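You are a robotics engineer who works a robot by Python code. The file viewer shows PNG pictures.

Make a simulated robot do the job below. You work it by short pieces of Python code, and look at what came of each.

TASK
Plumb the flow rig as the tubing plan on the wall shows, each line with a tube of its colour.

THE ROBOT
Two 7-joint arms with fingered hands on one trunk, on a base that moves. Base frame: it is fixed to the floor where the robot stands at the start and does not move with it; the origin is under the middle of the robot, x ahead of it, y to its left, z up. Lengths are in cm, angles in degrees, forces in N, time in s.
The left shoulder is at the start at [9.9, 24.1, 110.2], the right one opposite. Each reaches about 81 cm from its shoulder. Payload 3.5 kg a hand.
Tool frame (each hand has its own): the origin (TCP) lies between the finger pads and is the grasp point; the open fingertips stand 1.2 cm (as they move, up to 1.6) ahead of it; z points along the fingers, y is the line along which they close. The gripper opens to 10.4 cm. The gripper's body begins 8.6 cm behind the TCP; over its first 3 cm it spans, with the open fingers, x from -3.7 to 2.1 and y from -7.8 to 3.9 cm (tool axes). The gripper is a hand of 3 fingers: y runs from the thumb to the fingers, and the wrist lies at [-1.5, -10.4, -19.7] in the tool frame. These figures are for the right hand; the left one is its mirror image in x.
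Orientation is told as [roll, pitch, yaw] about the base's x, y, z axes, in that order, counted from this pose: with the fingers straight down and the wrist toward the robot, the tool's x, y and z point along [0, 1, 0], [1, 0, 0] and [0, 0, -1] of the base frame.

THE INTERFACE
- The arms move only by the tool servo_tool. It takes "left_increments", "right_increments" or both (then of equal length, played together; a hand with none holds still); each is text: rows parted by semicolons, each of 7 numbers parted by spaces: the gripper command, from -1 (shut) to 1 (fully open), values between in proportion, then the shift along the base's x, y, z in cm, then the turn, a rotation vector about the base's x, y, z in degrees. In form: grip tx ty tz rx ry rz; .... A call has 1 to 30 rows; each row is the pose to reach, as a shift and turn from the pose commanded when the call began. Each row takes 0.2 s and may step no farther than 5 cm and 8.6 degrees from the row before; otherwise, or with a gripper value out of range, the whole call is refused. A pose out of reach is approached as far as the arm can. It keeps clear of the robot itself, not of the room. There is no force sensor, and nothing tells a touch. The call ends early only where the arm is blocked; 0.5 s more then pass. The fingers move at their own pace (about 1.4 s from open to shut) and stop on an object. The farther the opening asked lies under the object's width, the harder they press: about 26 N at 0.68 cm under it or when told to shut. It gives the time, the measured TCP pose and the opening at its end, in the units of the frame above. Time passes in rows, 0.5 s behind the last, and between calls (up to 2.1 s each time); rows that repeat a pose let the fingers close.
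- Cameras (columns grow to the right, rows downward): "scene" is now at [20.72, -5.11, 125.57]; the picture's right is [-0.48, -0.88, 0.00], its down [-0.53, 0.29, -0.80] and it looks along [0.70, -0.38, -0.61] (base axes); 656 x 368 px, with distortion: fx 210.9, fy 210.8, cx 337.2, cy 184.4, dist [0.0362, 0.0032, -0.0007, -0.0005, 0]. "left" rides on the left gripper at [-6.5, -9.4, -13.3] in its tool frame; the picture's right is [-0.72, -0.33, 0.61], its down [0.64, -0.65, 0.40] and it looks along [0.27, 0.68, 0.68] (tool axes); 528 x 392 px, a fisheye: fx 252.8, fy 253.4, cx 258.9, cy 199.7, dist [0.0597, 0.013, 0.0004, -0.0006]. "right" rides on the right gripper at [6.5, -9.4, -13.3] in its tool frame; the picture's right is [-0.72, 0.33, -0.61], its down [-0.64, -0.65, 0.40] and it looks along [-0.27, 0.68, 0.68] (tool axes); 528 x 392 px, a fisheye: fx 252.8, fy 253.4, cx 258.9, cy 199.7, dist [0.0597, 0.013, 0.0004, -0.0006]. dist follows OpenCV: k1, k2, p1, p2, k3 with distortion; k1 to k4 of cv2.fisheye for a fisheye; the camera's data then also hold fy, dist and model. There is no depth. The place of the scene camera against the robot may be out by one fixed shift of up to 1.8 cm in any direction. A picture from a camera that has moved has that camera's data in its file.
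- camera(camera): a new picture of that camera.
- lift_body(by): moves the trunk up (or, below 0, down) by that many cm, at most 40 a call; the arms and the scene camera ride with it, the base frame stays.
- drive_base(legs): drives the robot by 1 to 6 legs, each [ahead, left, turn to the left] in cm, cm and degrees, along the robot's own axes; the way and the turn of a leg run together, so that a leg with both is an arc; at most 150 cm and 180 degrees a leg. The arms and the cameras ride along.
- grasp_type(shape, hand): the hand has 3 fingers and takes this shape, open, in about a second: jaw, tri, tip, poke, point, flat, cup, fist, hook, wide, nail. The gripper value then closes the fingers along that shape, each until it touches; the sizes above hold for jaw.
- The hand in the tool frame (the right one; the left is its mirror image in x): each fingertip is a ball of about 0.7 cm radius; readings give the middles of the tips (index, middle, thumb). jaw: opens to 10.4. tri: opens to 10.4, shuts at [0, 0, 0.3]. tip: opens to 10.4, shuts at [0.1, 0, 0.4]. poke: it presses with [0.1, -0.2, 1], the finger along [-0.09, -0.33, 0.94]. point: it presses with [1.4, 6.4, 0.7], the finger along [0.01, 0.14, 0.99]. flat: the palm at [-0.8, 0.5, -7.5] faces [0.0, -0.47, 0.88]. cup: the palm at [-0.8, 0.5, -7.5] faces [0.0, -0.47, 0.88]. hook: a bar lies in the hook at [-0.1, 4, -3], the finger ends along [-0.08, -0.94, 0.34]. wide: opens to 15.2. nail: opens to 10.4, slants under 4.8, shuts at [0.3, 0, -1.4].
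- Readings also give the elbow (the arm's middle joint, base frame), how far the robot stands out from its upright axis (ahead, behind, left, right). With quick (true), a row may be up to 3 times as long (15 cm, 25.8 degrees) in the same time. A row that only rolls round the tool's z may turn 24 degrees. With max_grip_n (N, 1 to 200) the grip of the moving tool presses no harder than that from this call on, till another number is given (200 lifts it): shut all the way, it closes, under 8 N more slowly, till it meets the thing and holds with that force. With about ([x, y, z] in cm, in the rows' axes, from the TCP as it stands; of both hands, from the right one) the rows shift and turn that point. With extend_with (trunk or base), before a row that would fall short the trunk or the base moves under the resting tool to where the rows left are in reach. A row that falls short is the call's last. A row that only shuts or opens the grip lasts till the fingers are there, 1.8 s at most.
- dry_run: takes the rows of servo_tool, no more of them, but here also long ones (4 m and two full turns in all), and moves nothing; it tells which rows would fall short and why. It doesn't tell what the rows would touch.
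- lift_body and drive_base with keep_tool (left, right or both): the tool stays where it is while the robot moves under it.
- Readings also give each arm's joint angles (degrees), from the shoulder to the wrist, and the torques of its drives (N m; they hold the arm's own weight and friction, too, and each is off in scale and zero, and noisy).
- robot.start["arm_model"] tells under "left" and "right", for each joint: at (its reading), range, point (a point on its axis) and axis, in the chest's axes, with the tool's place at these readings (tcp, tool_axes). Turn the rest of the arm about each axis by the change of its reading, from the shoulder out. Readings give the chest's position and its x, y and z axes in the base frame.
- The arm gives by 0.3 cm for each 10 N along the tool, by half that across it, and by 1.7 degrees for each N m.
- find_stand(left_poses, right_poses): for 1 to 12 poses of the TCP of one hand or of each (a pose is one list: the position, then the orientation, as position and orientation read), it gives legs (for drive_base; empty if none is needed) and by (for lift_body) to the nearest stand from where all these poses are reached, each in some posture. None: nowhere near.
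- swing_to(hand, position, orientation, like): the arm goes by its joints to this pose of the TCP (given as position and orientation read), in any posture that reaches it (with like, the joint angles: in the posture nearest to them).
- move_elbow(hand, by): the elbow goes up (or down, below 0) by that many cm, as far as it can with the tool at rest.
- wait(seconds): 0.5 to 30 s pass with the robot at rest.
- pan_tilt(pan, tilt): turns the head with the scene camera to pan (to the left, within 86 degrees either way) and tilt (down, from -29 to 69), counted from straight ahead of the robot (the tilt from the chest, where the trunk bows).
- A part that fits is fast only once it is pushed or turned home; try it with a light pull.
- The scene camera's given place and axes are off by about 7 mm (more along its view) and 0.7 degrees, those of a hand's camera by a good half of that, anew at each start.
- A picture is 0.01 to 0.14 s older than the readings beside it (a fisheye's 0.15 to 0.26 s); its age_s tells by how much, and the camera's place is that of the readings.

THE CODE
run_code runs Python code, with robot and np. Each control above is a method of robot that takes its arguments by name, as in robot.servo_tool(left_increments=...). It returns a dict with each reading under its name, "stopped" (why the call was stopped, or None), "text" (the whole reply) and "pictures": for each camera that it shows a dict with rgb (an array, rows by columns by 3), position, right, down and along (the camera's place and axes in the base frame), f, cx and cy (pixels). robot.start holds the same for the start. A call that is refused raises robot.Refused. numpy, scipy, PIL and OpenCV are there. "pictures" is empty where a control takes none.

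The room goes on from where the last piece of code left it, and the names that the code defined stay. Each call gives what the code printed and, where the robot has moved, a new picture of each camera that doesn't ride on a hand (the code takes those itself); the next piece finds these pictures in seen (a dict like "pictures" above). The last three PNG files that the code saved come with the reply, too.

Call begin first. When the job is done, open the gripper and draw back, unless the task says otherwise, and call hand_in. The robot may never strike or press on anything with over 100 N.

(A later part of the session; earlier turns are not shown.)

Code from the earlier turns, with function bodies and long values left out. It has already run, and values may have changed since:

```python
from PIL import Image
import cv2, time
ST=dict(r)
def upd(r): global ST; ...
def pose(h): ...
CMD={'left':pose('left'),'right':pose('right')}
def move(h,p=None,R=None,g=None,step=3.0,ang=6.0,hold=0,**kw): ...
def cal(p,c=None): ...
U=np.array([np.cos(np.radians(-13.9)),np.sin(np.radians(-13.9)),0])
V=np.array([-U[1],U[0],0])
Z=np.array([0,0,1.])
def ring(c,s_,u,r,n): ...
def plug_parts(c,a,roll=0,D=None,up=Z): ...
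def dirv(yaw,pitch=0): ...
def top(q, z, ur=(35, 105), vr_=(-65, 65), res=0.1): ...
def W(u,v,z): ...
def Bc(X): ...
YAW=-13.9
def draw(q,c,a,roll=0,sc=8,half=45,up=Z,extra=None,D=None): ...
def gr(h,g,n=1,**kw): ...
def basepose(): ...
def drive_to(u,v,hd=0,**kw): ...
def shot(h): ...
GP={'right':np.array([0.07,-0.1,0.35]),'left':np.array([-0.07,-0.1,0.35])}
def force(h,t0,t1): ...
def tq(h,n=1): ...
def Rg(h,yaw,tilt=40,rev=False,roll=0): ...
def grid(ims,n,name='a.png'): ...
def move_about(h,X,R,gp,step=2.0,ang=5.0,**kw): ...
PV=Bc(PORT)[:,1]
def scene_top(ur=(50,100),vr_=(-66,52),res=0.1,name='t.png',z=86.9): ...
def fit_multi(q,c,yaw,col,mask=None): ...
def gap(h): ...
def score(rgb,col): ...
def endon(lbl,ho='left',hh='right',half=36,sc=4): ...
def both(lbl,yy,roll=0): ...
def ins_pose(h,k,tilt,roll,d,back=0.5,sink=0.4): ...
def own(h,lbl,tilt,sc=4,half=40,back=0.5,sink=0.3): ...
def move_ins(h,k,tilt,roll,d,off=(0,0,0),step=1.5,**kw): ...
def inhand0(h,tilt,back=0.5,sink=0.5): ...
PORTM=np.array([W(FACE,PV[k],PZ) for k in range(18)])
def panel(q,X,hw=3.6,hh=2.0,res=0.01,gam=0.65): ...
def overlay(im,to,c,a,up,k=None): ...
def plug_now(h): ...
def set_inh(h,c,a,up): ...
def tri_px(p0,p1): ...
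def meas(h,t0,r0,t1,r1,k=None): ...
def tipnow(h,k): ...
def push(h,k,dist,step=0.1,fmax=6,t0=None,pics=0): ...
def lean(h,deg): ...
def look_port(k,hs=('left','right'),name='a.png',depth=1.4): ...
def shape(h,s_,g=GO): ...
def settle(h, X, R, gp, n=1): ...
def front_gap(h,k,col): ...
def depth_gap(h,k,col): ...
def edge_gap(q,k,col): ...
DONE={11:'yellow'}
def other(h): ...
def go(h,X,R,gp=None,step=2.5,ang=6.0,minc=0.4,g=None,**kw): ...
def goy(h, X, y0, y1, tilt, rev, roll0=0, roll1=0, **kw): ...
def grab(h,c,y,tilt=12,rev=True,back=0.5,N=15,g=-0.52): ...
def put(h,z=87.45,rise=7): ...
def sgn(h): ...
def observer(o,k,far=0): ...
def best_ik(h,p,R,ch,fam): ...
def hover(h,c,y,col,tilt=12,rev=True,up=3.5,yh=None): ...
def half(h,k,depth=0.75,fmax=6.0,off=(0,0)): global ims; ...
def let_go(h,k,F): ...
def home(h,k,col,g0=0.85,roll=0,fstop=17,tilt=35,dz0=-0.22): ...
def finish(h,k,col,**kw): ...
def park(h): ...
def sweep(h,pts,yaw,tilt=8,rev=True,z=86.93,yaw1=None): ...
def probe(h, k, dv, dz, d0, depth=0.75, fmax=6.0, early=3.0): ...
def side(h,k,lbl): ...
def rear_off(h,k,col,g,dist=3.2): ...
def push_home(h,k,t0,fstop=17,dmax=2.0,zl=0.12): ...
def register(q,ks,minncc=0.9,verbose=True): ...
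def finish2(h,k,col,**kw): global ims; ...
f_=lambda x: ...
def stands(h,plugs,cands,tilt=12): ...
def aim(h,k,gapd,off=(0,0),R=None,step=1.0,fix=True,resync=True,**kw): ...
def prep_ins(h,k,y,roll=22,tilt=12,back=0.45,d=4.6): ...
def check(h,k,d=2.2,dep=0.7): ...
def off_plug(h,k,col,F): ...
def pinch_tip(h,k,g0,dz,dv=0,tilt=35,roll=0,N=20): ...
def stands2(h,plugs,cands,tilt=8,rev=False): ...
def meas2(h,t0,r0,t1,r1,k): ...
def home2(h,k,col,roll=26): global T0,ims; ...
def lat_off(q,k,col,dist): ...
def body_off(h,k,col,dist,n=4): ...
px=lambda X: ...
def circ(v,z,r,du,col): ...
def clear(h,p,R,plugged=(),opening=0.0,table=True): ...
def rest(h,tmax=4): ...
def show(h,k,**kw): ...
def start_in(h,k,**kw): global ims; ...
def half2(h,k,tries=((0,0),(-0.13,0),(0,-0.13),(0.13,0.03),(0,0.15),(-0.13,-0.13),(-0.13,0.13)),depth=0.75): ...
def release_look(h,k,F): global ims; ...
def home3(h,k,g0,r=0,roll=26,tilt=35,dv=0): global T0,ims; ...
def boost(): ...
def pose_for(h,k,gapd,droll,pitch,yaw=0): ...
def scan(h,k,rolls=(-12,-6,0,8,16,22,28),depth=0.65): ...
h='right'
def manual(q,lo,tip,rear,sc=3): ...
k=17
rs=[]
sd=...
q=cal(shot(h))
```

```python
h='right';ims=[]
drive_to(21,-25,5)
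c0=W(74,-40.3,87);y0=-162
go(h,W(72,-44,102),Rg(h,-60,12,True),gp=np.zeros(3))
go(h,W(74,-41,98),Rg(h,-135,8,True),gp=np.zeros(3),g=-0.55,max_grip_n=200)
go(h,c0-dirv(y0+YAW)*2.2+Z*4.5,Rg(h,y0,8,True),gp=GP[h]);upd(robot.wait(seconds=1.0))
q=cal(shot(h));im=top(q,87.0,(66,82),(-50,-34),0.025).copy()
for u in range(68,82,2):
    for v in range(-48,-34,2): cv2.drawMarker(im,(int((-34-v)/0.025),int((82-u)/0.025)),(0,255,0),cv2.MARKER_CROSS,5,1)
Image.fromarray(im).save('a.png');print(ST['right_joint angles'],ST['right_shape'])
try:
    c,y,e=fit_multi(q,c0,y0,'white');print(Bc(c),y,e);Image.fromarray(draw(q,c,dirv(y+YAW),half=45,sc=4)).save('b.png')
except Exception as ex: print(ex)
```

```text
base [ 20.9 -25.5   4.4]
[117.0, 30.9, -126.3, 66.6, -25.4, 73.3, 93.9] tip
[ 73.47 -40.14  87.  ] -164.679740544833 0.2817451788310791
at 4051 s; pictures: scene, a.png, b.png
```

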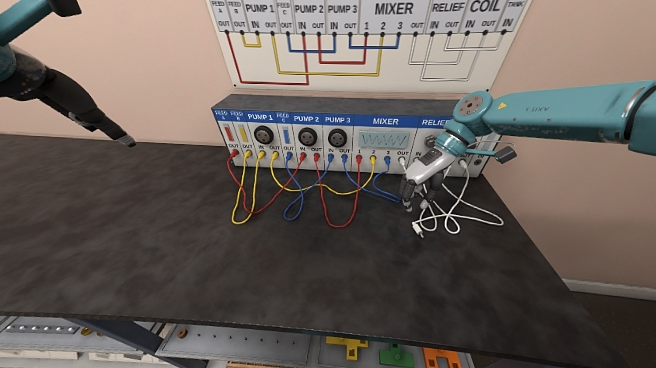

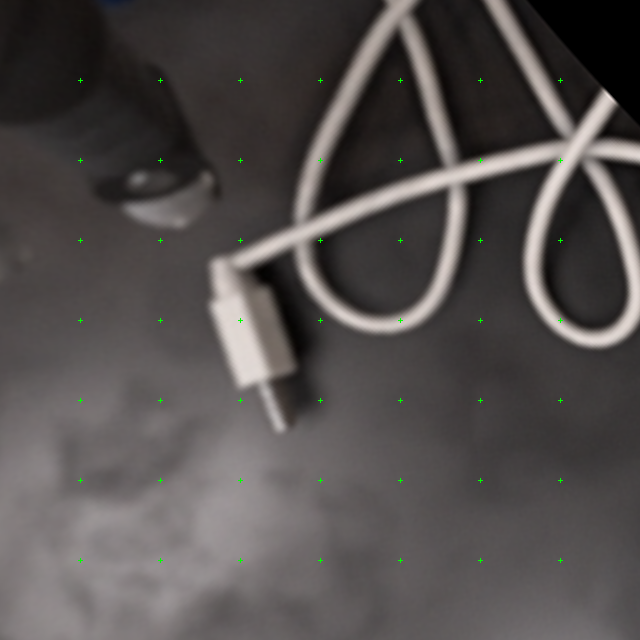

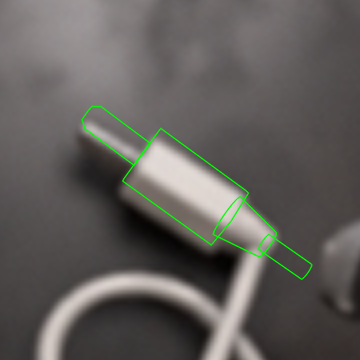

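```python
c2=W(73.6,-40.35,87)+dirv(y0+YAW)*0.65;R_=Rg(h,y0,8,True)
go(h,c2+Z*2.2,R_,gp=GP[h],step=1.5,g=-0.56)
e=c2+Z*2.2-(pose(h)[0]+pose(h)[1]@GP[h]);zz=Z*(0.1+e[2]*0.7)
go(h,c2+zz,R_,gp=GP[h],step=0.7)
gr(h,-1,1,max_grip_n=6);upd(robot.wait(seconds=1.0));print('gap',gap(h))
go(h,W(68,-41,87)+zz,Rg(h,-175,8,True),gp=GP[h],step=0.6,ang=3);print('gap',gap(h))
go(h,W(62.5,-43,87)+zz,Rg(h,-180,8,True),gp=GP[h],step=0.6,ang=3);print('gap',gap(h))
gr(h,-0.5,1,max_grip_n=200);upd(robot.wait(seconds=0.5))
go(h,W(66,-42,93),Rg(h,-160,12,True),gp=GP[h]);upd(robot.wait(seconds=1.0))
def hand_top(h,u0,v0,r=9,res=0.025):
    q=cal(shot(h));im=top(q,87.0,(u0-r,u0+r),(v0-r,v0+r),res).copy()
    for u in range(int(np.ceil((u0-r)/2))*2,int(u0+r),2):
        for v in range(int(np.ceil((v0-r)/2))*2,int(v0+r),2): cv2.drawMarker(im,(int((v0+r-v)/res),int((u0+r-u)/res)),(0,255,0),cv2.MARKER_CROSS,5,1)
    Image.fromarray(im).save('a.png');print('top-left u,v',u0+r,v0+r,'cm/px',res);return q
q=hand_top(h,66,-44)
```

```text
gap 1.49
gap 1.49
gap 1.48
top-left u,v 75 -35 cm/px 0.025
at 4065 s; pictures: scene, a.png
```

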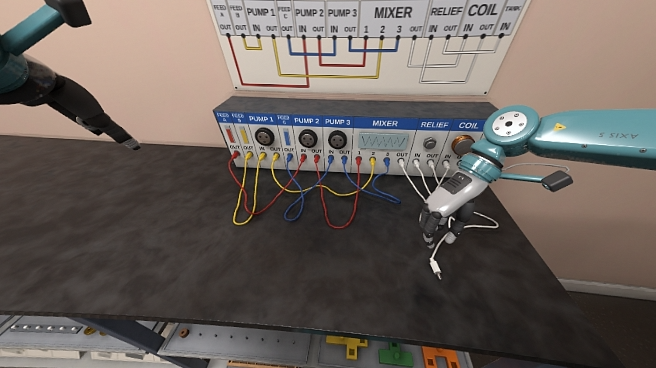

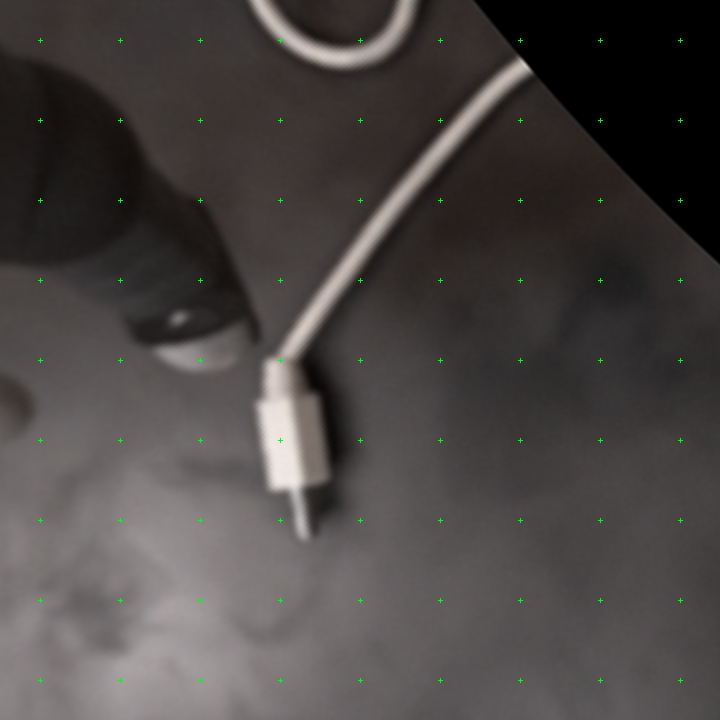

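```python
ims=[];c0=W(63.95,-42.33,87);y0=-172.5
c,y,e=hover(h,c0,y0,'white',tilt=15)
q=cal(shot(h));ims=[draw(q,c0,dirv(y0+YAW),half=45,sc=5)];grid(ims,1);print(ST['right_joint angles'])
```

```text
plug [ 63.91 -42.31  87.  ] -171.3 fit 0.284
[112.0, 51.3, -118.2, 96.3, -42.1, 62.1, 116.7]
at 4070 s; pictures: scene, a.png
```

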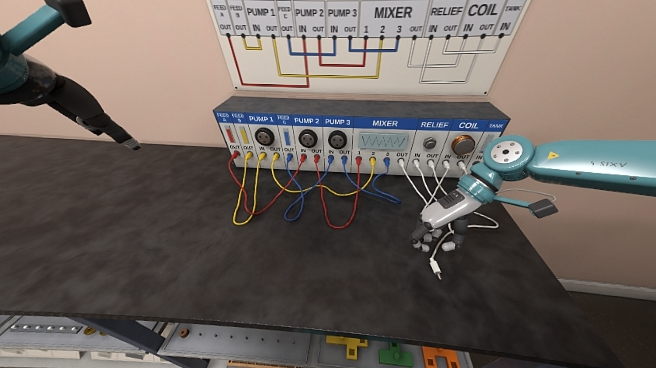

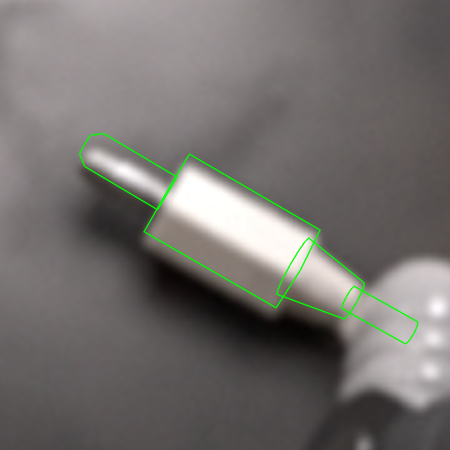

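```python
ims=[];c=W(63.95,-42.4,87);y=-172
grab(h,c,y,tilt=15,back=0.5);grid(ims,1,'b.png')
go(h,W(63,-47,92),Rg(h,-155,15,True),step=1.2,ang=4)
go(h,W(66,-55,93),Rg(h,-110,15,True),step=1.2,ang=4)
drive_to(22.5,-35,1,keep_tool='right');print(gap(h))
go(h,W(73,-60,93.5),Rg(h,-65,15,True,12),step=1.2,ang=4)
go(h,W(81,-61,93.5),Rg(h,-20,15,True,22),step=1.2,ang=4);print(gap(h))
k=18;PITCH=0
prep_ins(h,k,-20,tilt=15,roll=29,back=0.6,d=3.8);boost()
```

```text
touch dz -0.45 [-0.3, -0.3, -0.4, 0.2, 0.3, 0.4, -0.1, -3.3] z 86.87
gap 2.34 2.35
base [ 22.6 -34.7   1.1]
2.48
2.55
gap 2.27 [109.4, 32.0, -109.2, 64.3, -90.9, 74.9, -47.6]
model tip/rear px [[[511, 200], [76, 201]], [[947, 201], [1357, 199]]]
at 4115 s; pictures: scene, a.png, b.png
```

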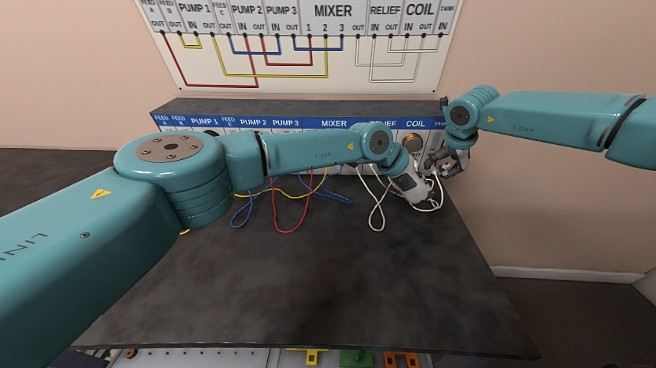

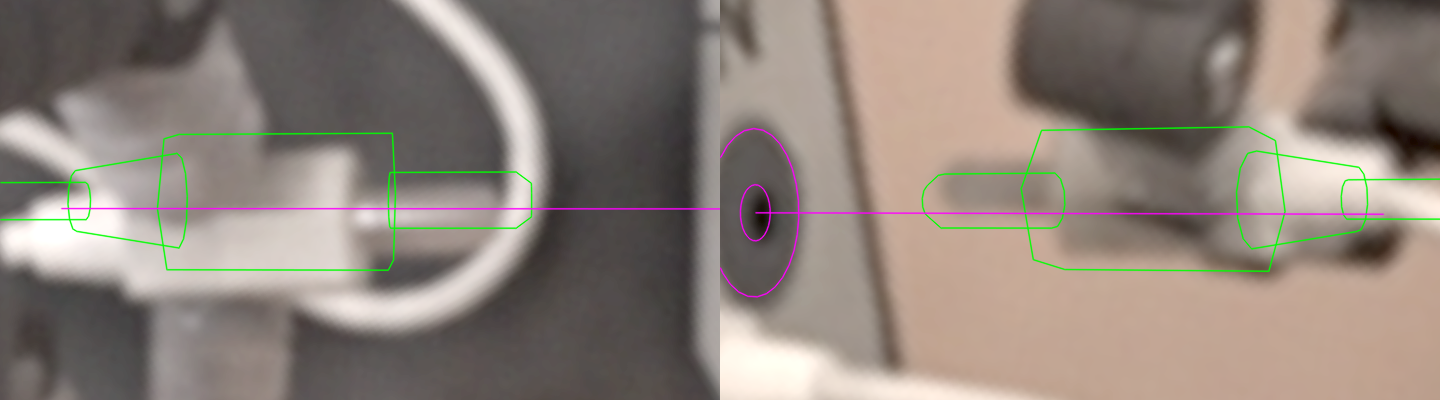

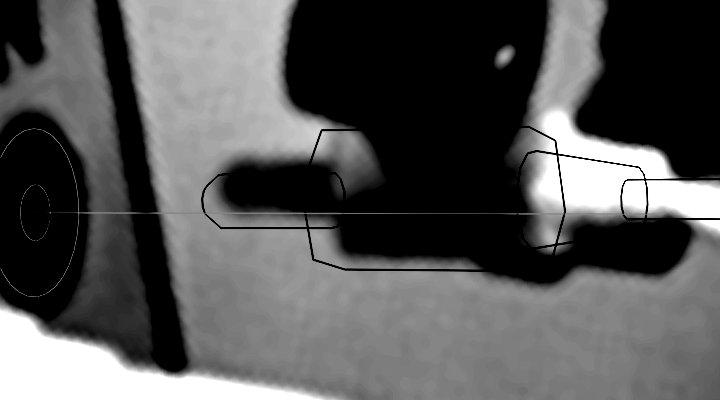

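```python
meas(h,(483,218),(40,238),(960,185),(1380,190),k)
PITCH=1;check(h,k,1.3,0.8);boost()
```

```text
len 4.45 yaw 2.6 pitch 1.4 in-hand [0.36 0.08 0.21] [ 0.97 -0.05  0.26]
tip-port [-2.38 -0.    0.32]
model tip/rear px [[[511, 201], [79, 198]], [[949, 197], [1354, 207]]]
(0.6, 'coil') [109.1, 28.8, -110.3, 58.7, -89.1, 74.7, -47.5] 2.27
at 4118 s; pictures: scene, a.png, b.png
```

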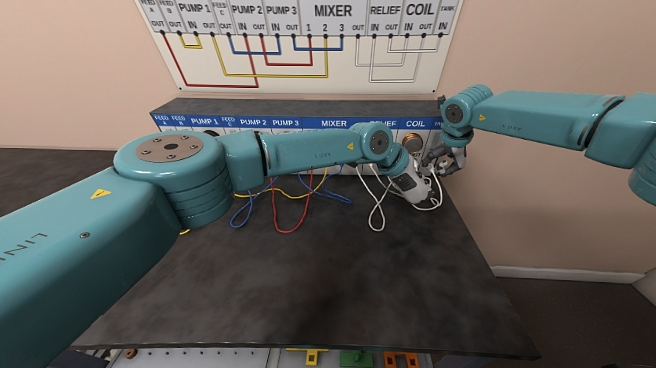

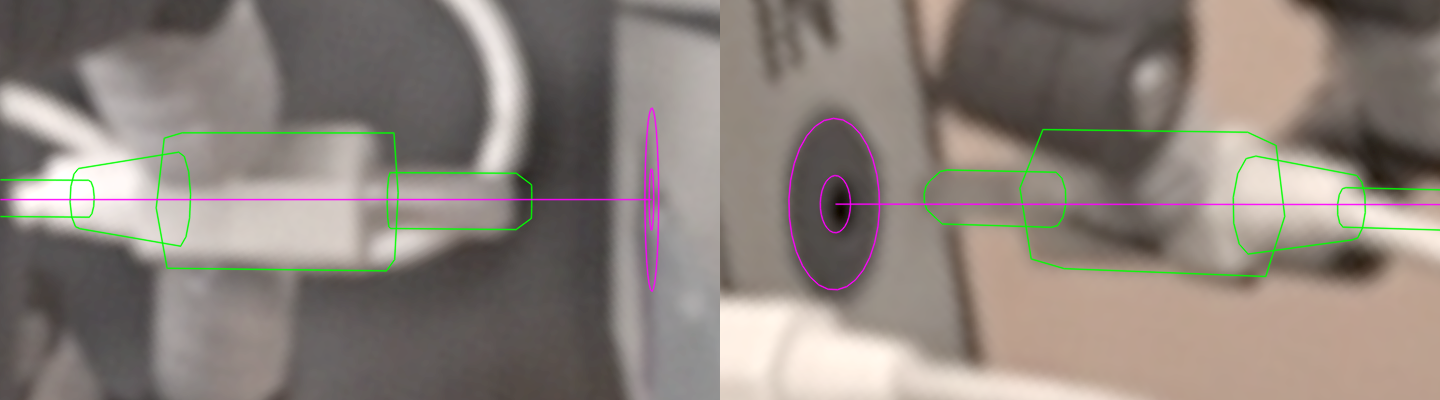

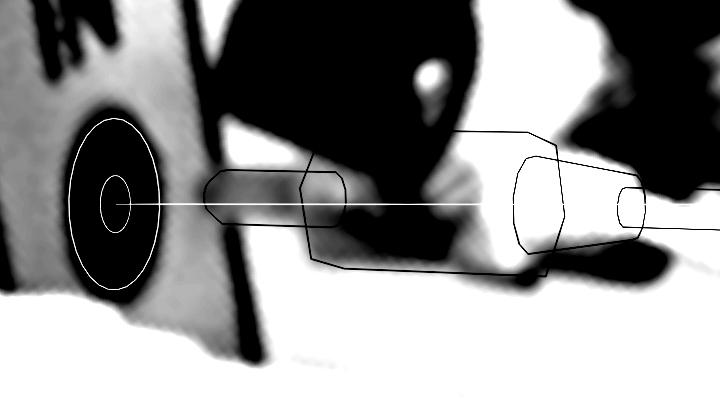

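```python
meas2(h,(495,197),(55,192),(948,196),(1355,200),k)
TR4=((-0.06,0.03),(-0.18,0.03),(-0.06,0.15),(-0.06,-0.1),(0.06,0.03),(-0.18,0.15),(-0.18,-0.1))
d,F=half2(h,k,tries=TR4,depth=0.8)
look_port(k,(h,other(h)),depth=0.7)
```

```text
len 4.43 yaw -0.7 pitch 0.1 in-hand [ 0.27 -0.06  0.15] [ 0.96 -0.03  0.27]
tip-port [-1.27  0.07  0.13]
bias [-0.11  0.02 -0.04]
-0.5:[-0.1  0.   0.1] -0.3:[-0.1 -0.2  0.4] -0.1:[-0.1 -0.1  0.3] 0.0:[ 1.3 -0.2  0.2] 0.1:[2.8 0.5 0. ] 0.2:[3.2 0.5 0.3] 0.3:[5.5 0.6 0.3] tip [ 0.02 -0.04 -0.14]
-0.5:[-0.1 -0.1 -0. ] -0.3:[ 0.  -0.1  0.1] -0.1:[-0.1 -0.1  0.3] 0.0:[ 0.  -0.1  0.2] 0.1:[ 0.1 -0.   0.1] 0.2:[1.6 0.  0. ] 0.3:[5.2 1.5 0.6] tip [ 0.1  -0.32 -0.11]
-0.5:[ 0.2  0.2 -0.4] -0.3:[ 0.   0.2 -0.2] -0.1:[ 0.2  0.  -0.1] 0.0:[-0.   0.1 -0.1] 0.1:[ 0.1 -0.1 -0.2] 0.2:[ 0.4  0.2 -0.3] 0.3:[ 2.6  0.2 -0.1] 0.4:[7.4 2.1 1.6] tip [ 0.02 -0.35  0.07]
-0.5:[-0.2  0.1  0.1] -0.3:[-0.1  0.2  0.1] -0.1:[ 0.1 -0.1  0.1] 0.0:[-0.1  0.   0.1] 0.1:[-0.1  0.1  0.1] 0.2:[0.9 0.1 0.3] 0.3:[2.5 0.3 1. ] 0.4:[5.  0.4 0.6] tip [ 0.28 -0.06 -0.  ]
-0.5:[ 0.2 -0.1  0. ] -0.3:[ 0.2 -0.   0. ] -0.1:[ 0.3 -0.1 -0.1] 0.0:[ 0.5 -0.  -0.1] 0.1:[ 0.6 -0.   0.1] 0.2:[1.8 0.1 0. ] 0.3:[2.9 0.2 0. ] 0.4:[5.1 1.  1.8] tip [ 0.12  0.06 -0.05]
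-0.5:[-0.1  0.1  0.1] -0.3:[ 0.2  0.1 -0.1] -0.1:[ 0.2 -0.2 -0. ] 0.0:[ 0.  -0.   0.2] 0.1:[ 0.   0.1 -0.1] 0.2:[ 0.1 -0.   0. ] 0.3:[1.3 0.3 0.5] 0.4:[4.4 0.2 0.3] tip [ 0.21 -0.18  0.09]
-0.5:[-0.2  0.2  0.3] -0.3:[-0.4 -0.1  0.6] -0.1:[-0.2 -0.   0.2] 0.0:[0.1 0.1 0.2] 0.1:[ 0.2 -0.   0.1] 0.2:[0.1 0.1 0.3] 0.3:[0.1 0.2 0.2] 0.4:[0.9 1.  0.4] 0.5:[1.3 1.  0.3] 0.6:[2.9 1.5 0.5] 0.7:[3.2 0.9 0.2] 0.8:[3.2 0.7 0.2] tip [ 0.66 -0.1  -0.19]
clear (0.86, 'coil') gap 2.18
at 4204 s; pictures: scene, a.png
```

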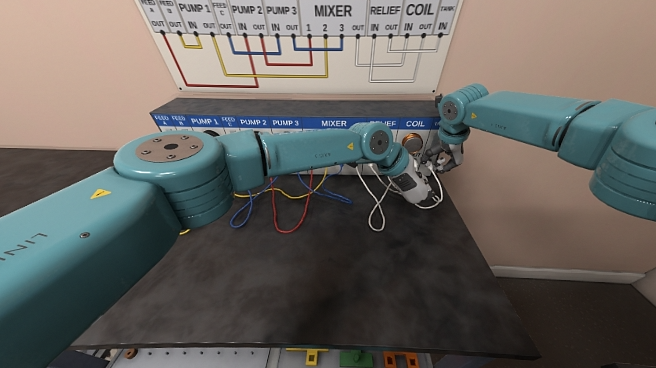

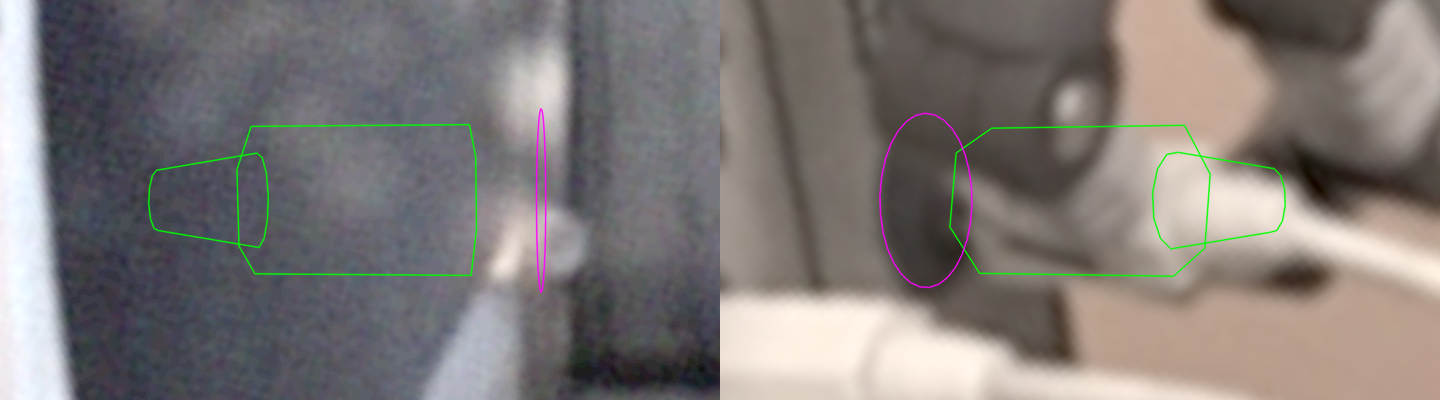

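```python
t1=tq(h,3);F0=F.copy()
for i in range(4):
    move(h,CMD[h][0]+U*0.075+Z*0.02);F2=force(h,t1,tq(h,2))+F0;print(F2.round(1),gap(h),clear(h,*CMD[h],DONE,0.0),tipnow(h,k))
    if F2[0]>5.5: break
look_port(k,(other(h),),name='b.png',depth=0.7)
if F2[0]<5.5: release_look(h,k,F2)
```

```text
[2.9 1.6 0.7] 2.18 (0.88, 'coil') [ 0.78 -0.24 -0.03]
[1.5 0.9 0.7] 2.16 (0.86, 'coil') [ 0.88 -0.26 -0.13]
[2.6 1.4 1.6] 2.16 (0.79, 'rig') [ 0.79 -0.22 -0.12]
[2.9 1.5 1.3] 2.16 (0.72, 'rig') [ 0.79 -0.22 -0.12]
at 4223 s; pictures: scene, b.png, a.png
```

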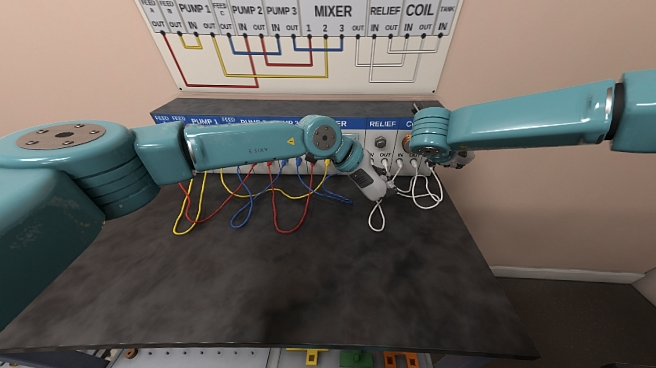

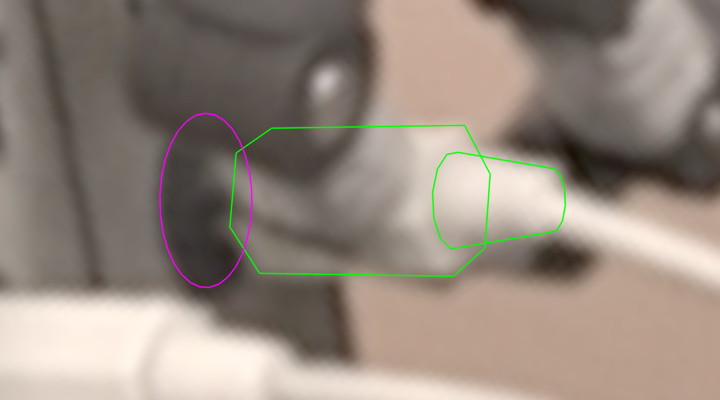

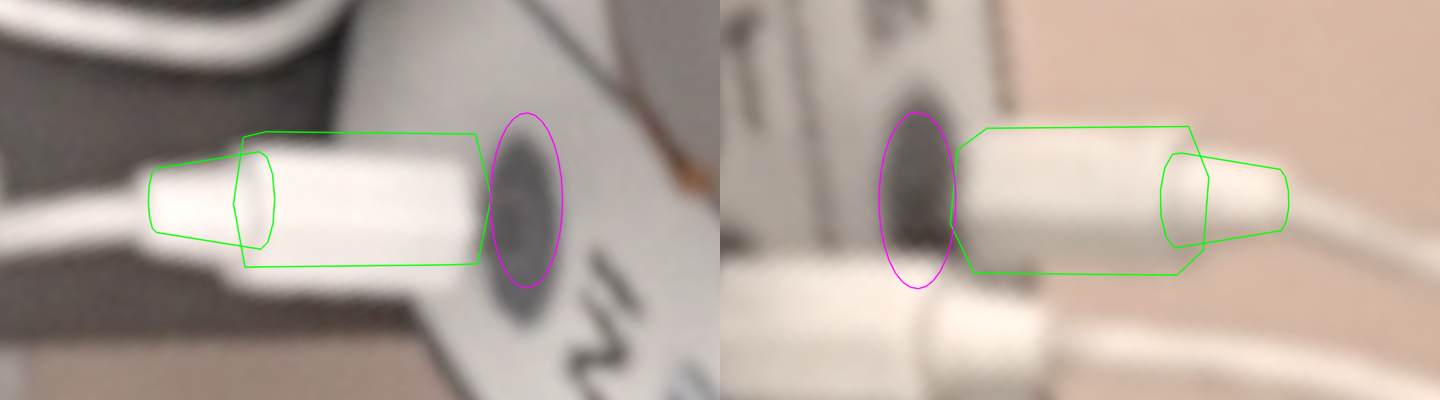

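```python
PORTM[17]=PORTM[17]-V*0.27;PV[17]=PV[17]-0.27
home3(h,k,0.75,-0.03,roll=25,tilt=38,dv=0.06)
```

```text
clear 25 (1.31, 'rig') clear 0 (0.54, 'plug17') 
bias [ 0.22 -0.01  0.17]
pinched 2.3 [1.  0.8 0.4] [-0.7  0.6 -0.2]
d 1.60 2/1/-0 3/1/-0 2/1/0 4/1/0 5/0/-0 6/0/-0 7/0/-0 9/0/-0 9/1/1 11/0/-1 8/0/-0 8/0/-0 9/0/-0 10/-0/-1 12/-0/-2 13/-0/-1 15/-0/-0 16/1/-2 16/1/-0 17/1/0 gap 2.12 tot [-0.   -0.01]
gaps [0.3, 0.06]
at 4264 s; pictures: scene, b.png, a.png
```

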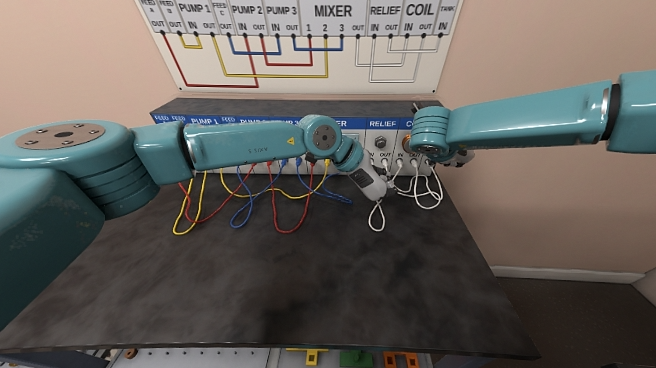

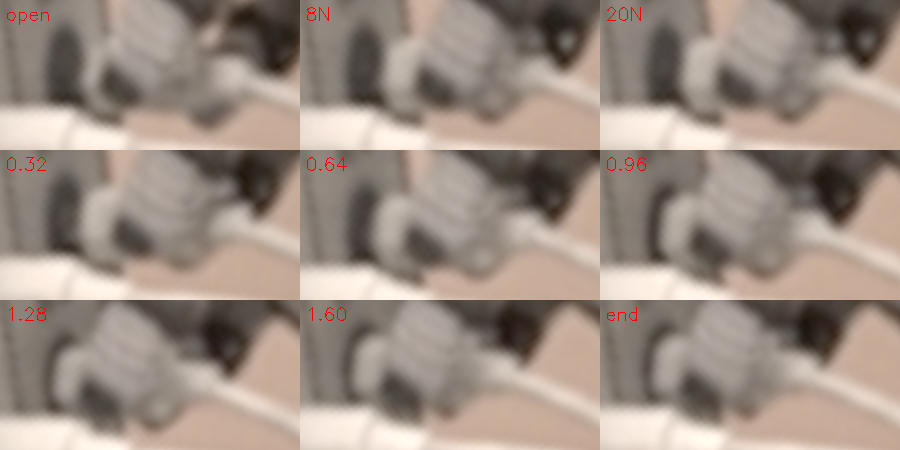

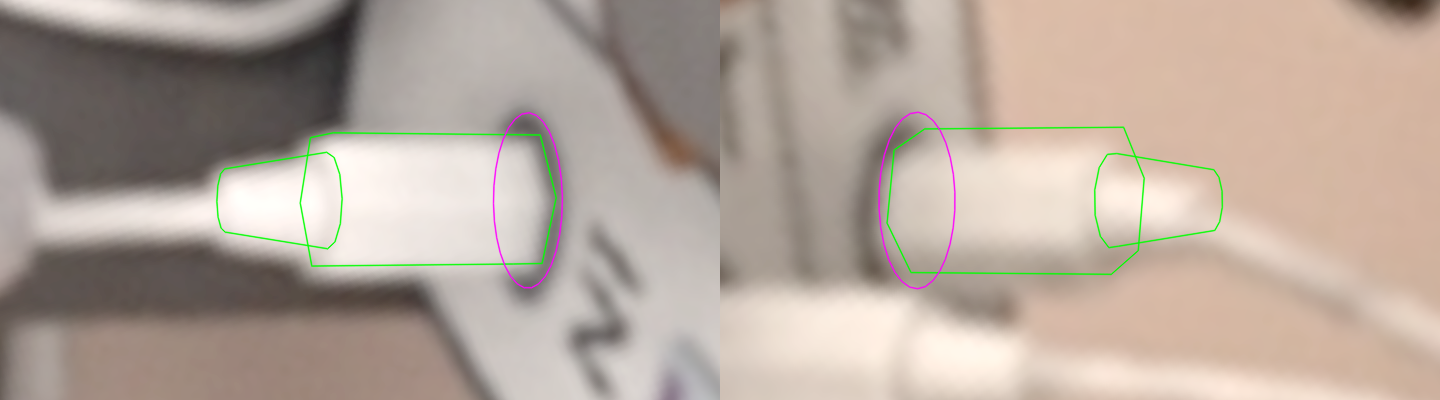

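```python
DONE[18]='white'
try:
    park('right')
except Exception as e:
    print('park',repr(e))
print(DONE)
```

```text
{11: 'yellow', 10: 'red', 9: 'blue', 12: 'blue', 8: 'blue', 7: 'red', 6: 'red', 5: 'blue', 4: 'yellow', 3: 'yellow', 2: 'yellow', 1: 'red', 13: 'white', 14: 'white', 15: 'white', 16: 'white', 17: 'white', 18: 'white'}
at 4271 s; pictures: scene
```

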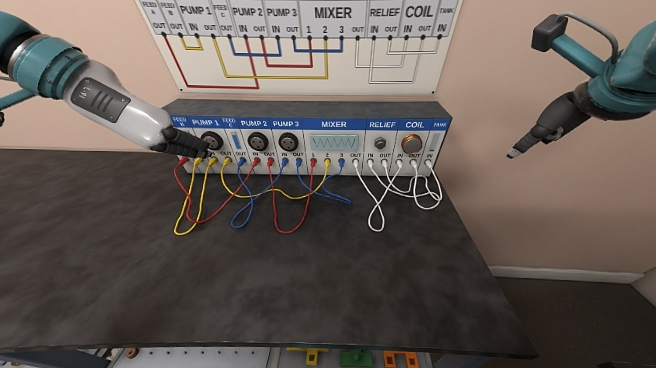

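```python
r=robot.wait(seconds=0.5)
print(r['text'])
from PIL import Image
p=robot.camera(camera='scene')['pictures']['scene']
im=Image.fromarray(p['rgb']).crop((140,0,480,250)).resize((1360,1000),Image.LANCZOS); im.save('s.png')
```

```text
t: 4271.8
left_position: [67.21, -27.62, 110.05]
left_orientation: [40.0, 10.0, -133.8]
left_width: 0.49
left_shape: tip
left_fingertips: [[-0.1, 0.95, 0.42], [0.98, -0.44, -4.7], [-0.05, -1.13, 0.25]]
left_joint angles: [121.1, 67.2, -88.8, 106.2, -51.7, 69.0, 82.1]
left_joint torques: [9.57, -2.71, 5.62, -1.93, 0.52, -0.53, 0.07]
left_elbow: [46.0, 5.21, 118.96]
right_position: [56.08, -80.65, 109.89]
right_orientation: [20.0, -0.3, -68.7]
right_width: 2.11
right_shape: tip
right_fingertips: [[0.05, 1.87, 0.5], [-0.91, -0.42, -4.66], [0.02, -1.95, 0.3]]
right_joint angles: [149.3, 60.5, -117.4, 123.6, -104.1, 90.8, -60.3]
right_joint torques: [8.85, -4.9, 5.12, -2.49, -0.67, -0.11, 0.1]
right_elbow: [23.13, -91.92, 125.86]
trunk travel left (down, up): [-23.4, 52.0]
robot x, y, heading: [13.63, -39.14, -12.8]
stands out: [53.0, 24.0, 57.2, 56.1]
chest position: [20.04, -40.62, 114.16]
chest axes: [[0.9589, -0.2156, -0.1843], [0.2194, 0.9756, 0.0], [0.1798, -0.0404, 0.9829]]
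head pan, tilt: [0.0, 40.0]
at 4272 s; pictures: scene, s.png
```

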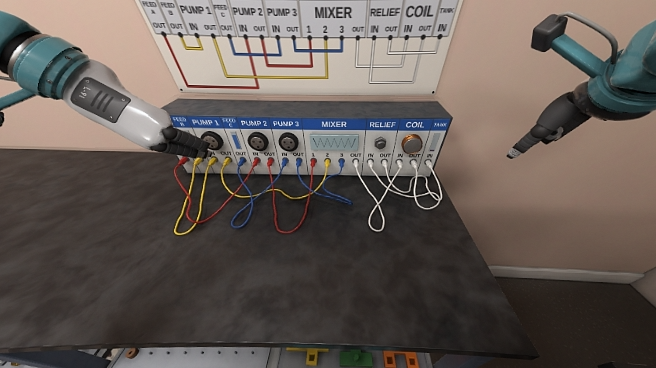

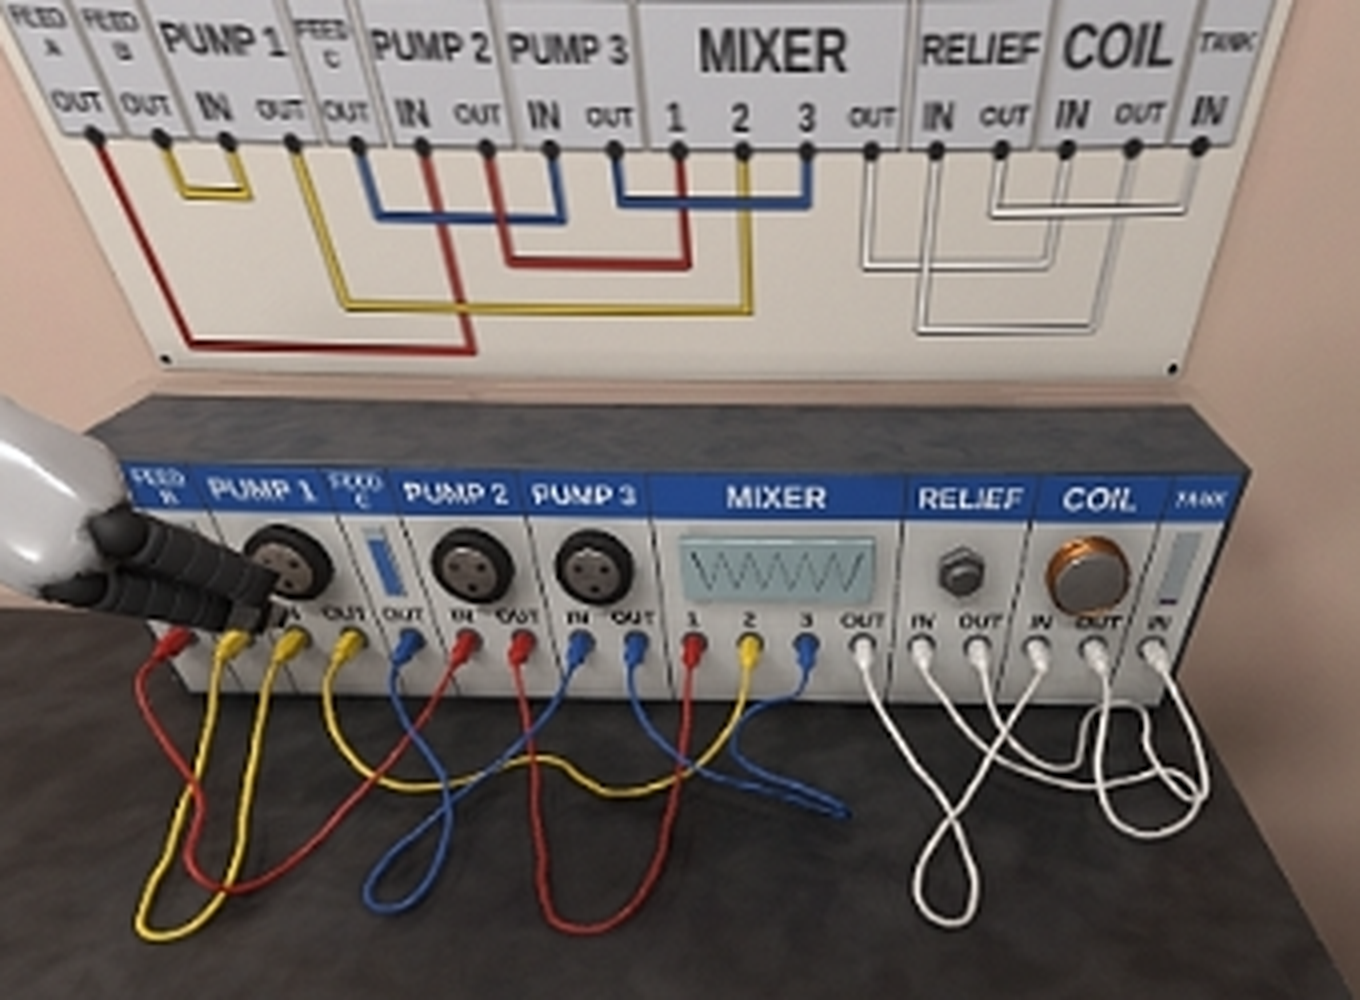

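```python
print(np.round(PV,1), np.round(basepose(),1))
def inspect_at(h,v,u=85,z=99,tilt=35):
    move_about(h,W(u,v,z),Rg(h,0,tilt,True,0),GP[h])
    robot.wait(seconds=0.5)
    return cal(shot(h))
h='right'
go(h,W(80,PV[15],104),Rg(h,0,35,True,0),gp=GP[h])
q=inspect_at(h,PV[15],u=86,z=99)
Image.fromarray(q['rgb']).resize((1320,980),Image.LANCZOS).save('a.png')
```

```text
[ 14.    9.5   5.1   0.8  -3.6  -8.  -12.3 -16.7 -21.1 -25.6 -29.9 -34.3 -38.7 -43.1 -47.5 -52.1 -56.3 -60.7] [ 22.6 -34.7   1.1]
at 4275 s; pictures: scene, a.png
```

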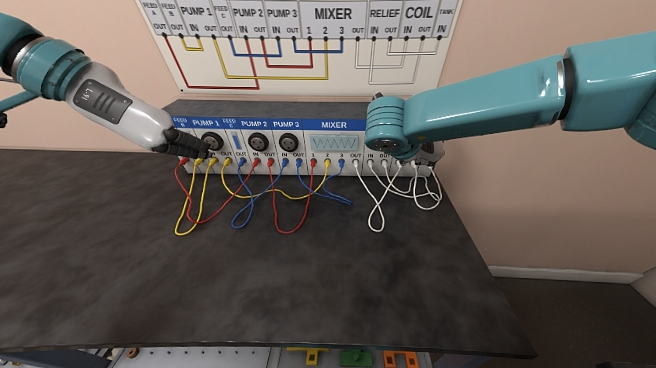

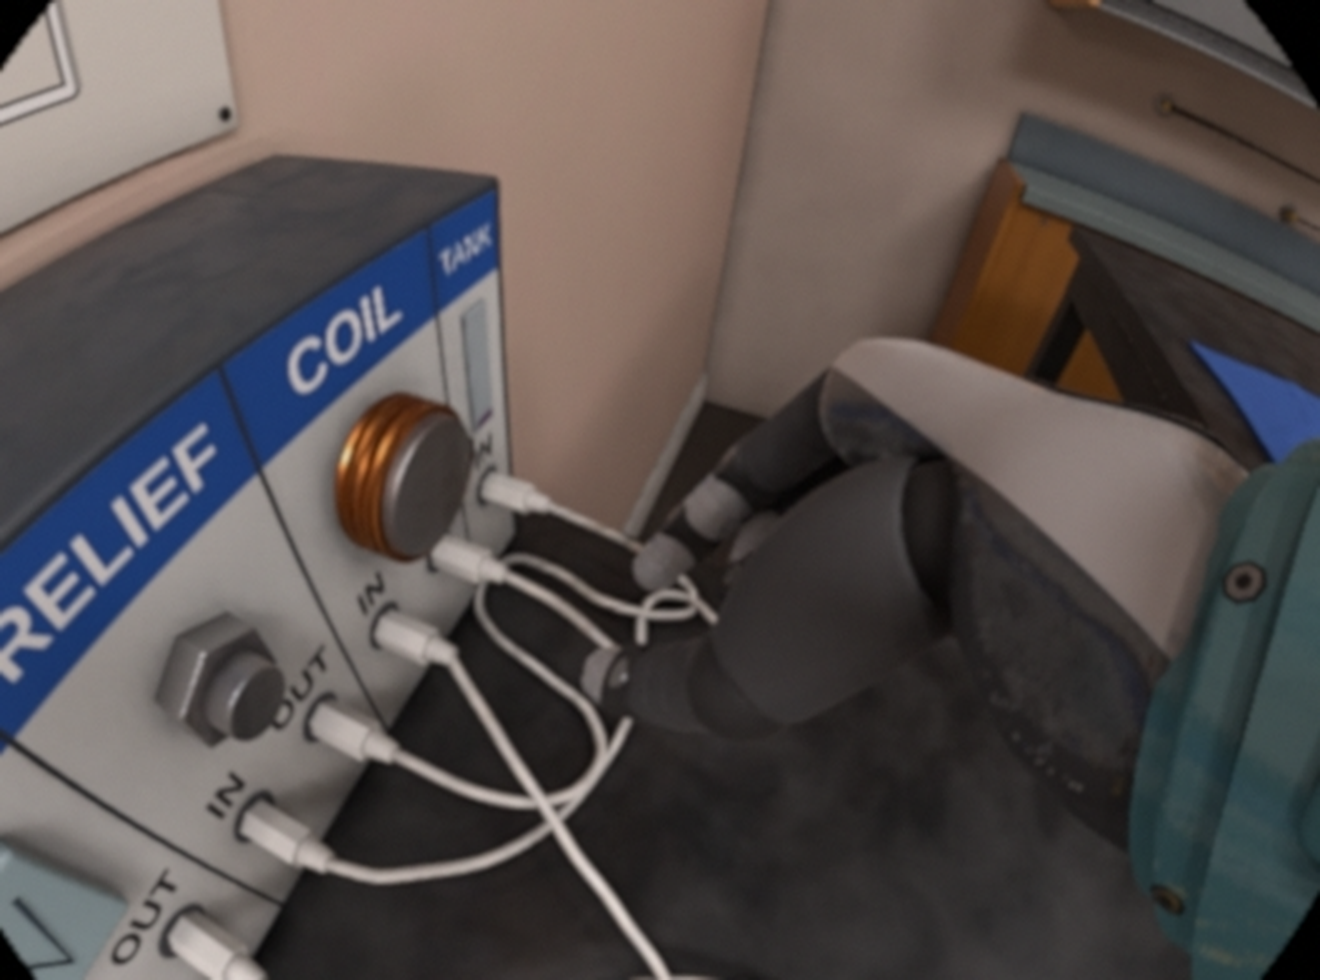

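```python
def row_check(q,ks,name):
    q=register(q,ks,verbose=False)
    ims=[]
    for k in ks:
        im,to,fr=panel(q,PORTM[k-1]-U*1.3);im=im.copy()
        c=PORTM[k-1]-U*(2.5-1.4)
        for P_ in plug_parts(c,U,0)[:2]: cv2.polylines(im,[cv2.convexHull((to(P_)*16).astype(np.int32))],True,(0,255,0),1,cv2.LINE_AA,4)
        cv2.polylines(im,[(to(ring(PORTM[k-1],V,Z,0.9,30))*16).astype(np.int32)],True,(255,0,255),1,cv2.LINE_AA,4)
        H_,W_=im.shape[:2]
        im=cv2.resize(im[H_//5:4*H_//5,W_//5:4*W_//5],(440,440),interpolation=cv2.INTER_AREA)
        t=str(k)
        if DONE[k]!='white':
            try: t+=' gap %.2f'%edge_gap(q,k,DONE[k])
            except Exception as e: t+=' ?'
        cv2.putText(im,t,(8,28),0,0.9,(255,0,255),2);print(t)
        ims.append(im)
    while len(ims)%3: ims.append(np.zeros_like(ims[0]))
    Image.fromarray(np.vstack([np.hstack(ims[i:i+3]) for i in range(0,len(ims),3)])).save(name)
row_check(q,[13,14,15,16,17,18],'a.png')
q2=inspect_at('right',PV[12],u=86,z=99)
row_check(q2,[10,11,12,13,14,15],'b.png')
```

```text
13
14
15
16
17
18
10 gap 0.06
11 gap -0.01
12 gap 0.02
13
14
15
at 4278 s; pictures: scene, a.png, b.png
```

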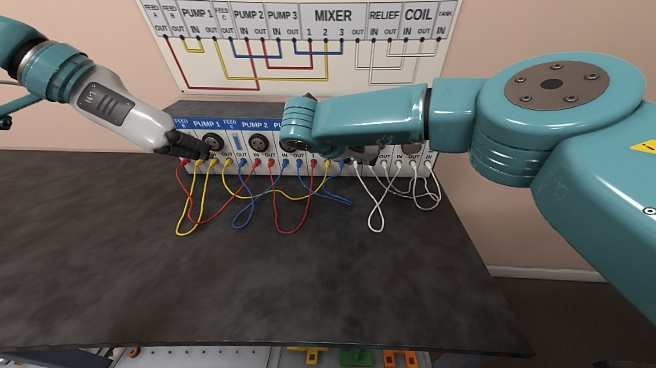

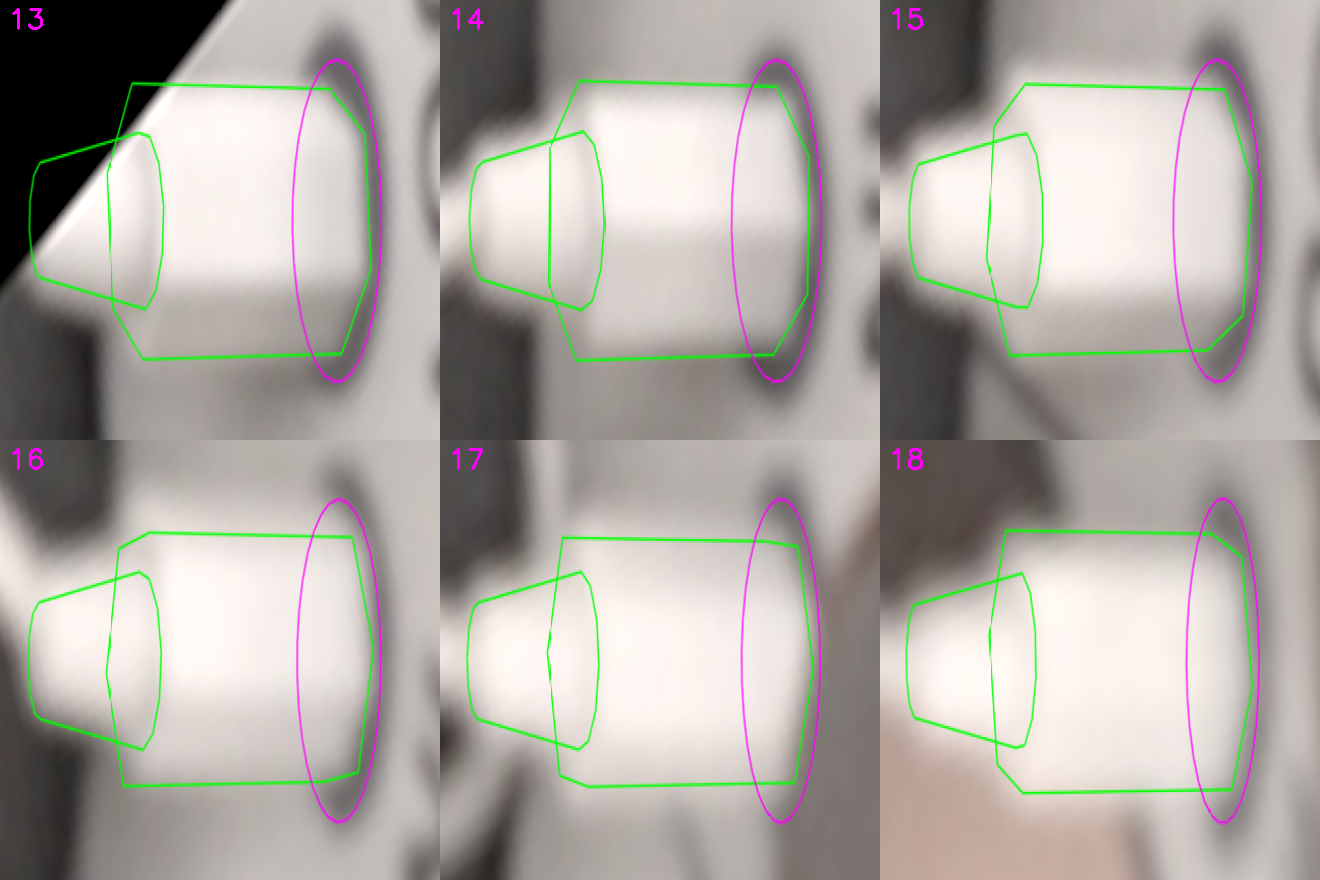

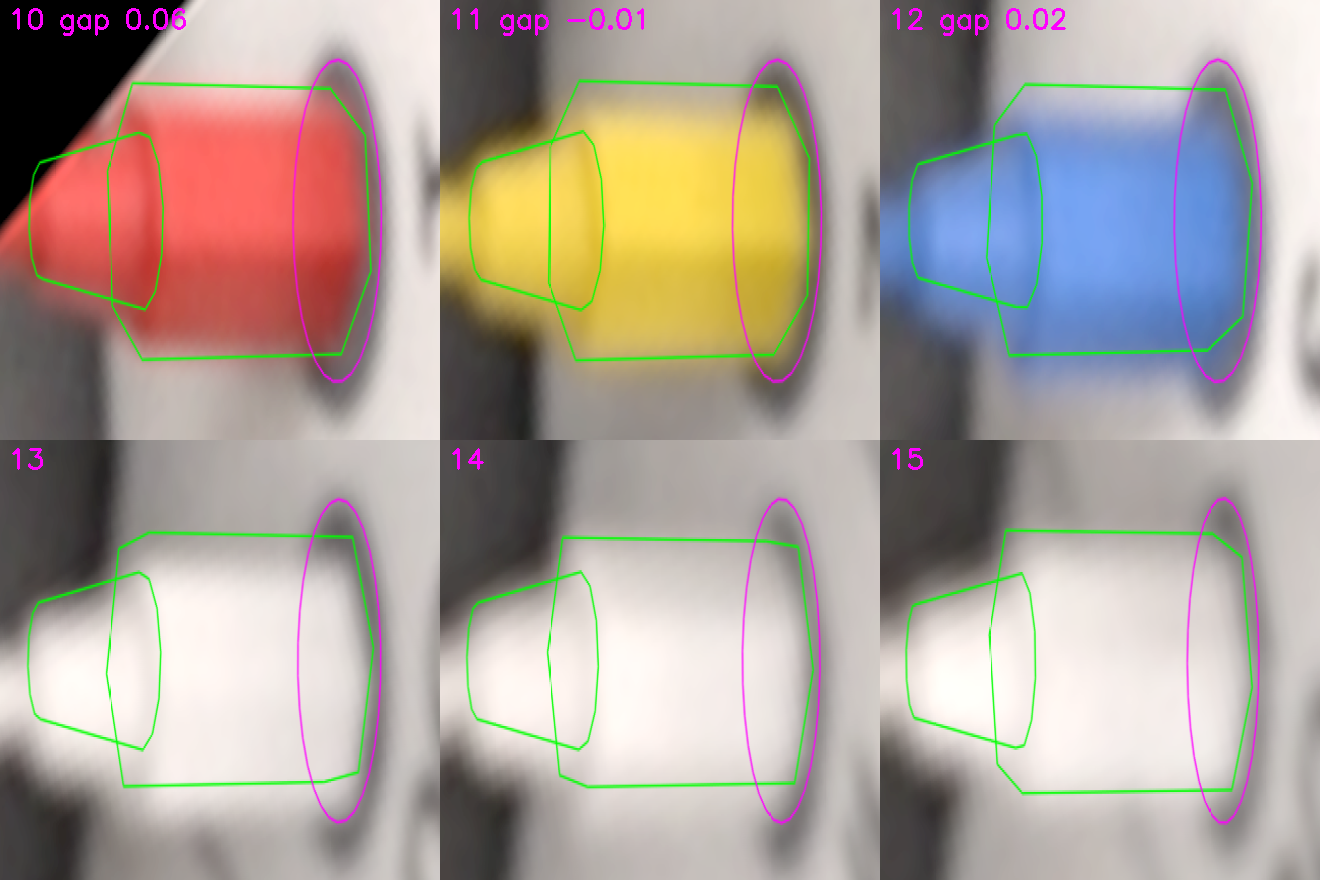

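```python
go('right',W(78,-48,108),Rg('right',0,35,True,0),gp=GP['right'])
go('right',W(72,-62,110),Rg('right',35*sgn('right'),20,True),gp=np.zeros(3))
drive_to(21.5,-14,0)
h='left'
go(h,W(78,PV[5],106),Rg(h,0,35,True,0),gp=GP[h])
q3=inspect_at(h,PV[5],u=86,z=99)
row_check(q3,[4,5,6,7,8,9],'a.png')
q4=inspect_at(h,PV[2],u=86,z=99)
row_check(q4,[1,2,3,4,5,6],'b.png')
Image.fromarray(q4['rgb']).resize((1056,784),Image.LANCZOS).save('c.png')
```

```text
base [ 21.8 -14.3   1.3]
4 gap -0.07
5 gap -0.03
6 gap -0.05
7 gap -0.08
8 gap -0.10
9 gap -0.12
1 gap 0.13
2 gap 0.04
3 gap 0.02
4 gap -0.04
5 gap 0.01
6 gap -0.02
at 4293 s; pictures: scene, a.png, b.png, c.png
```

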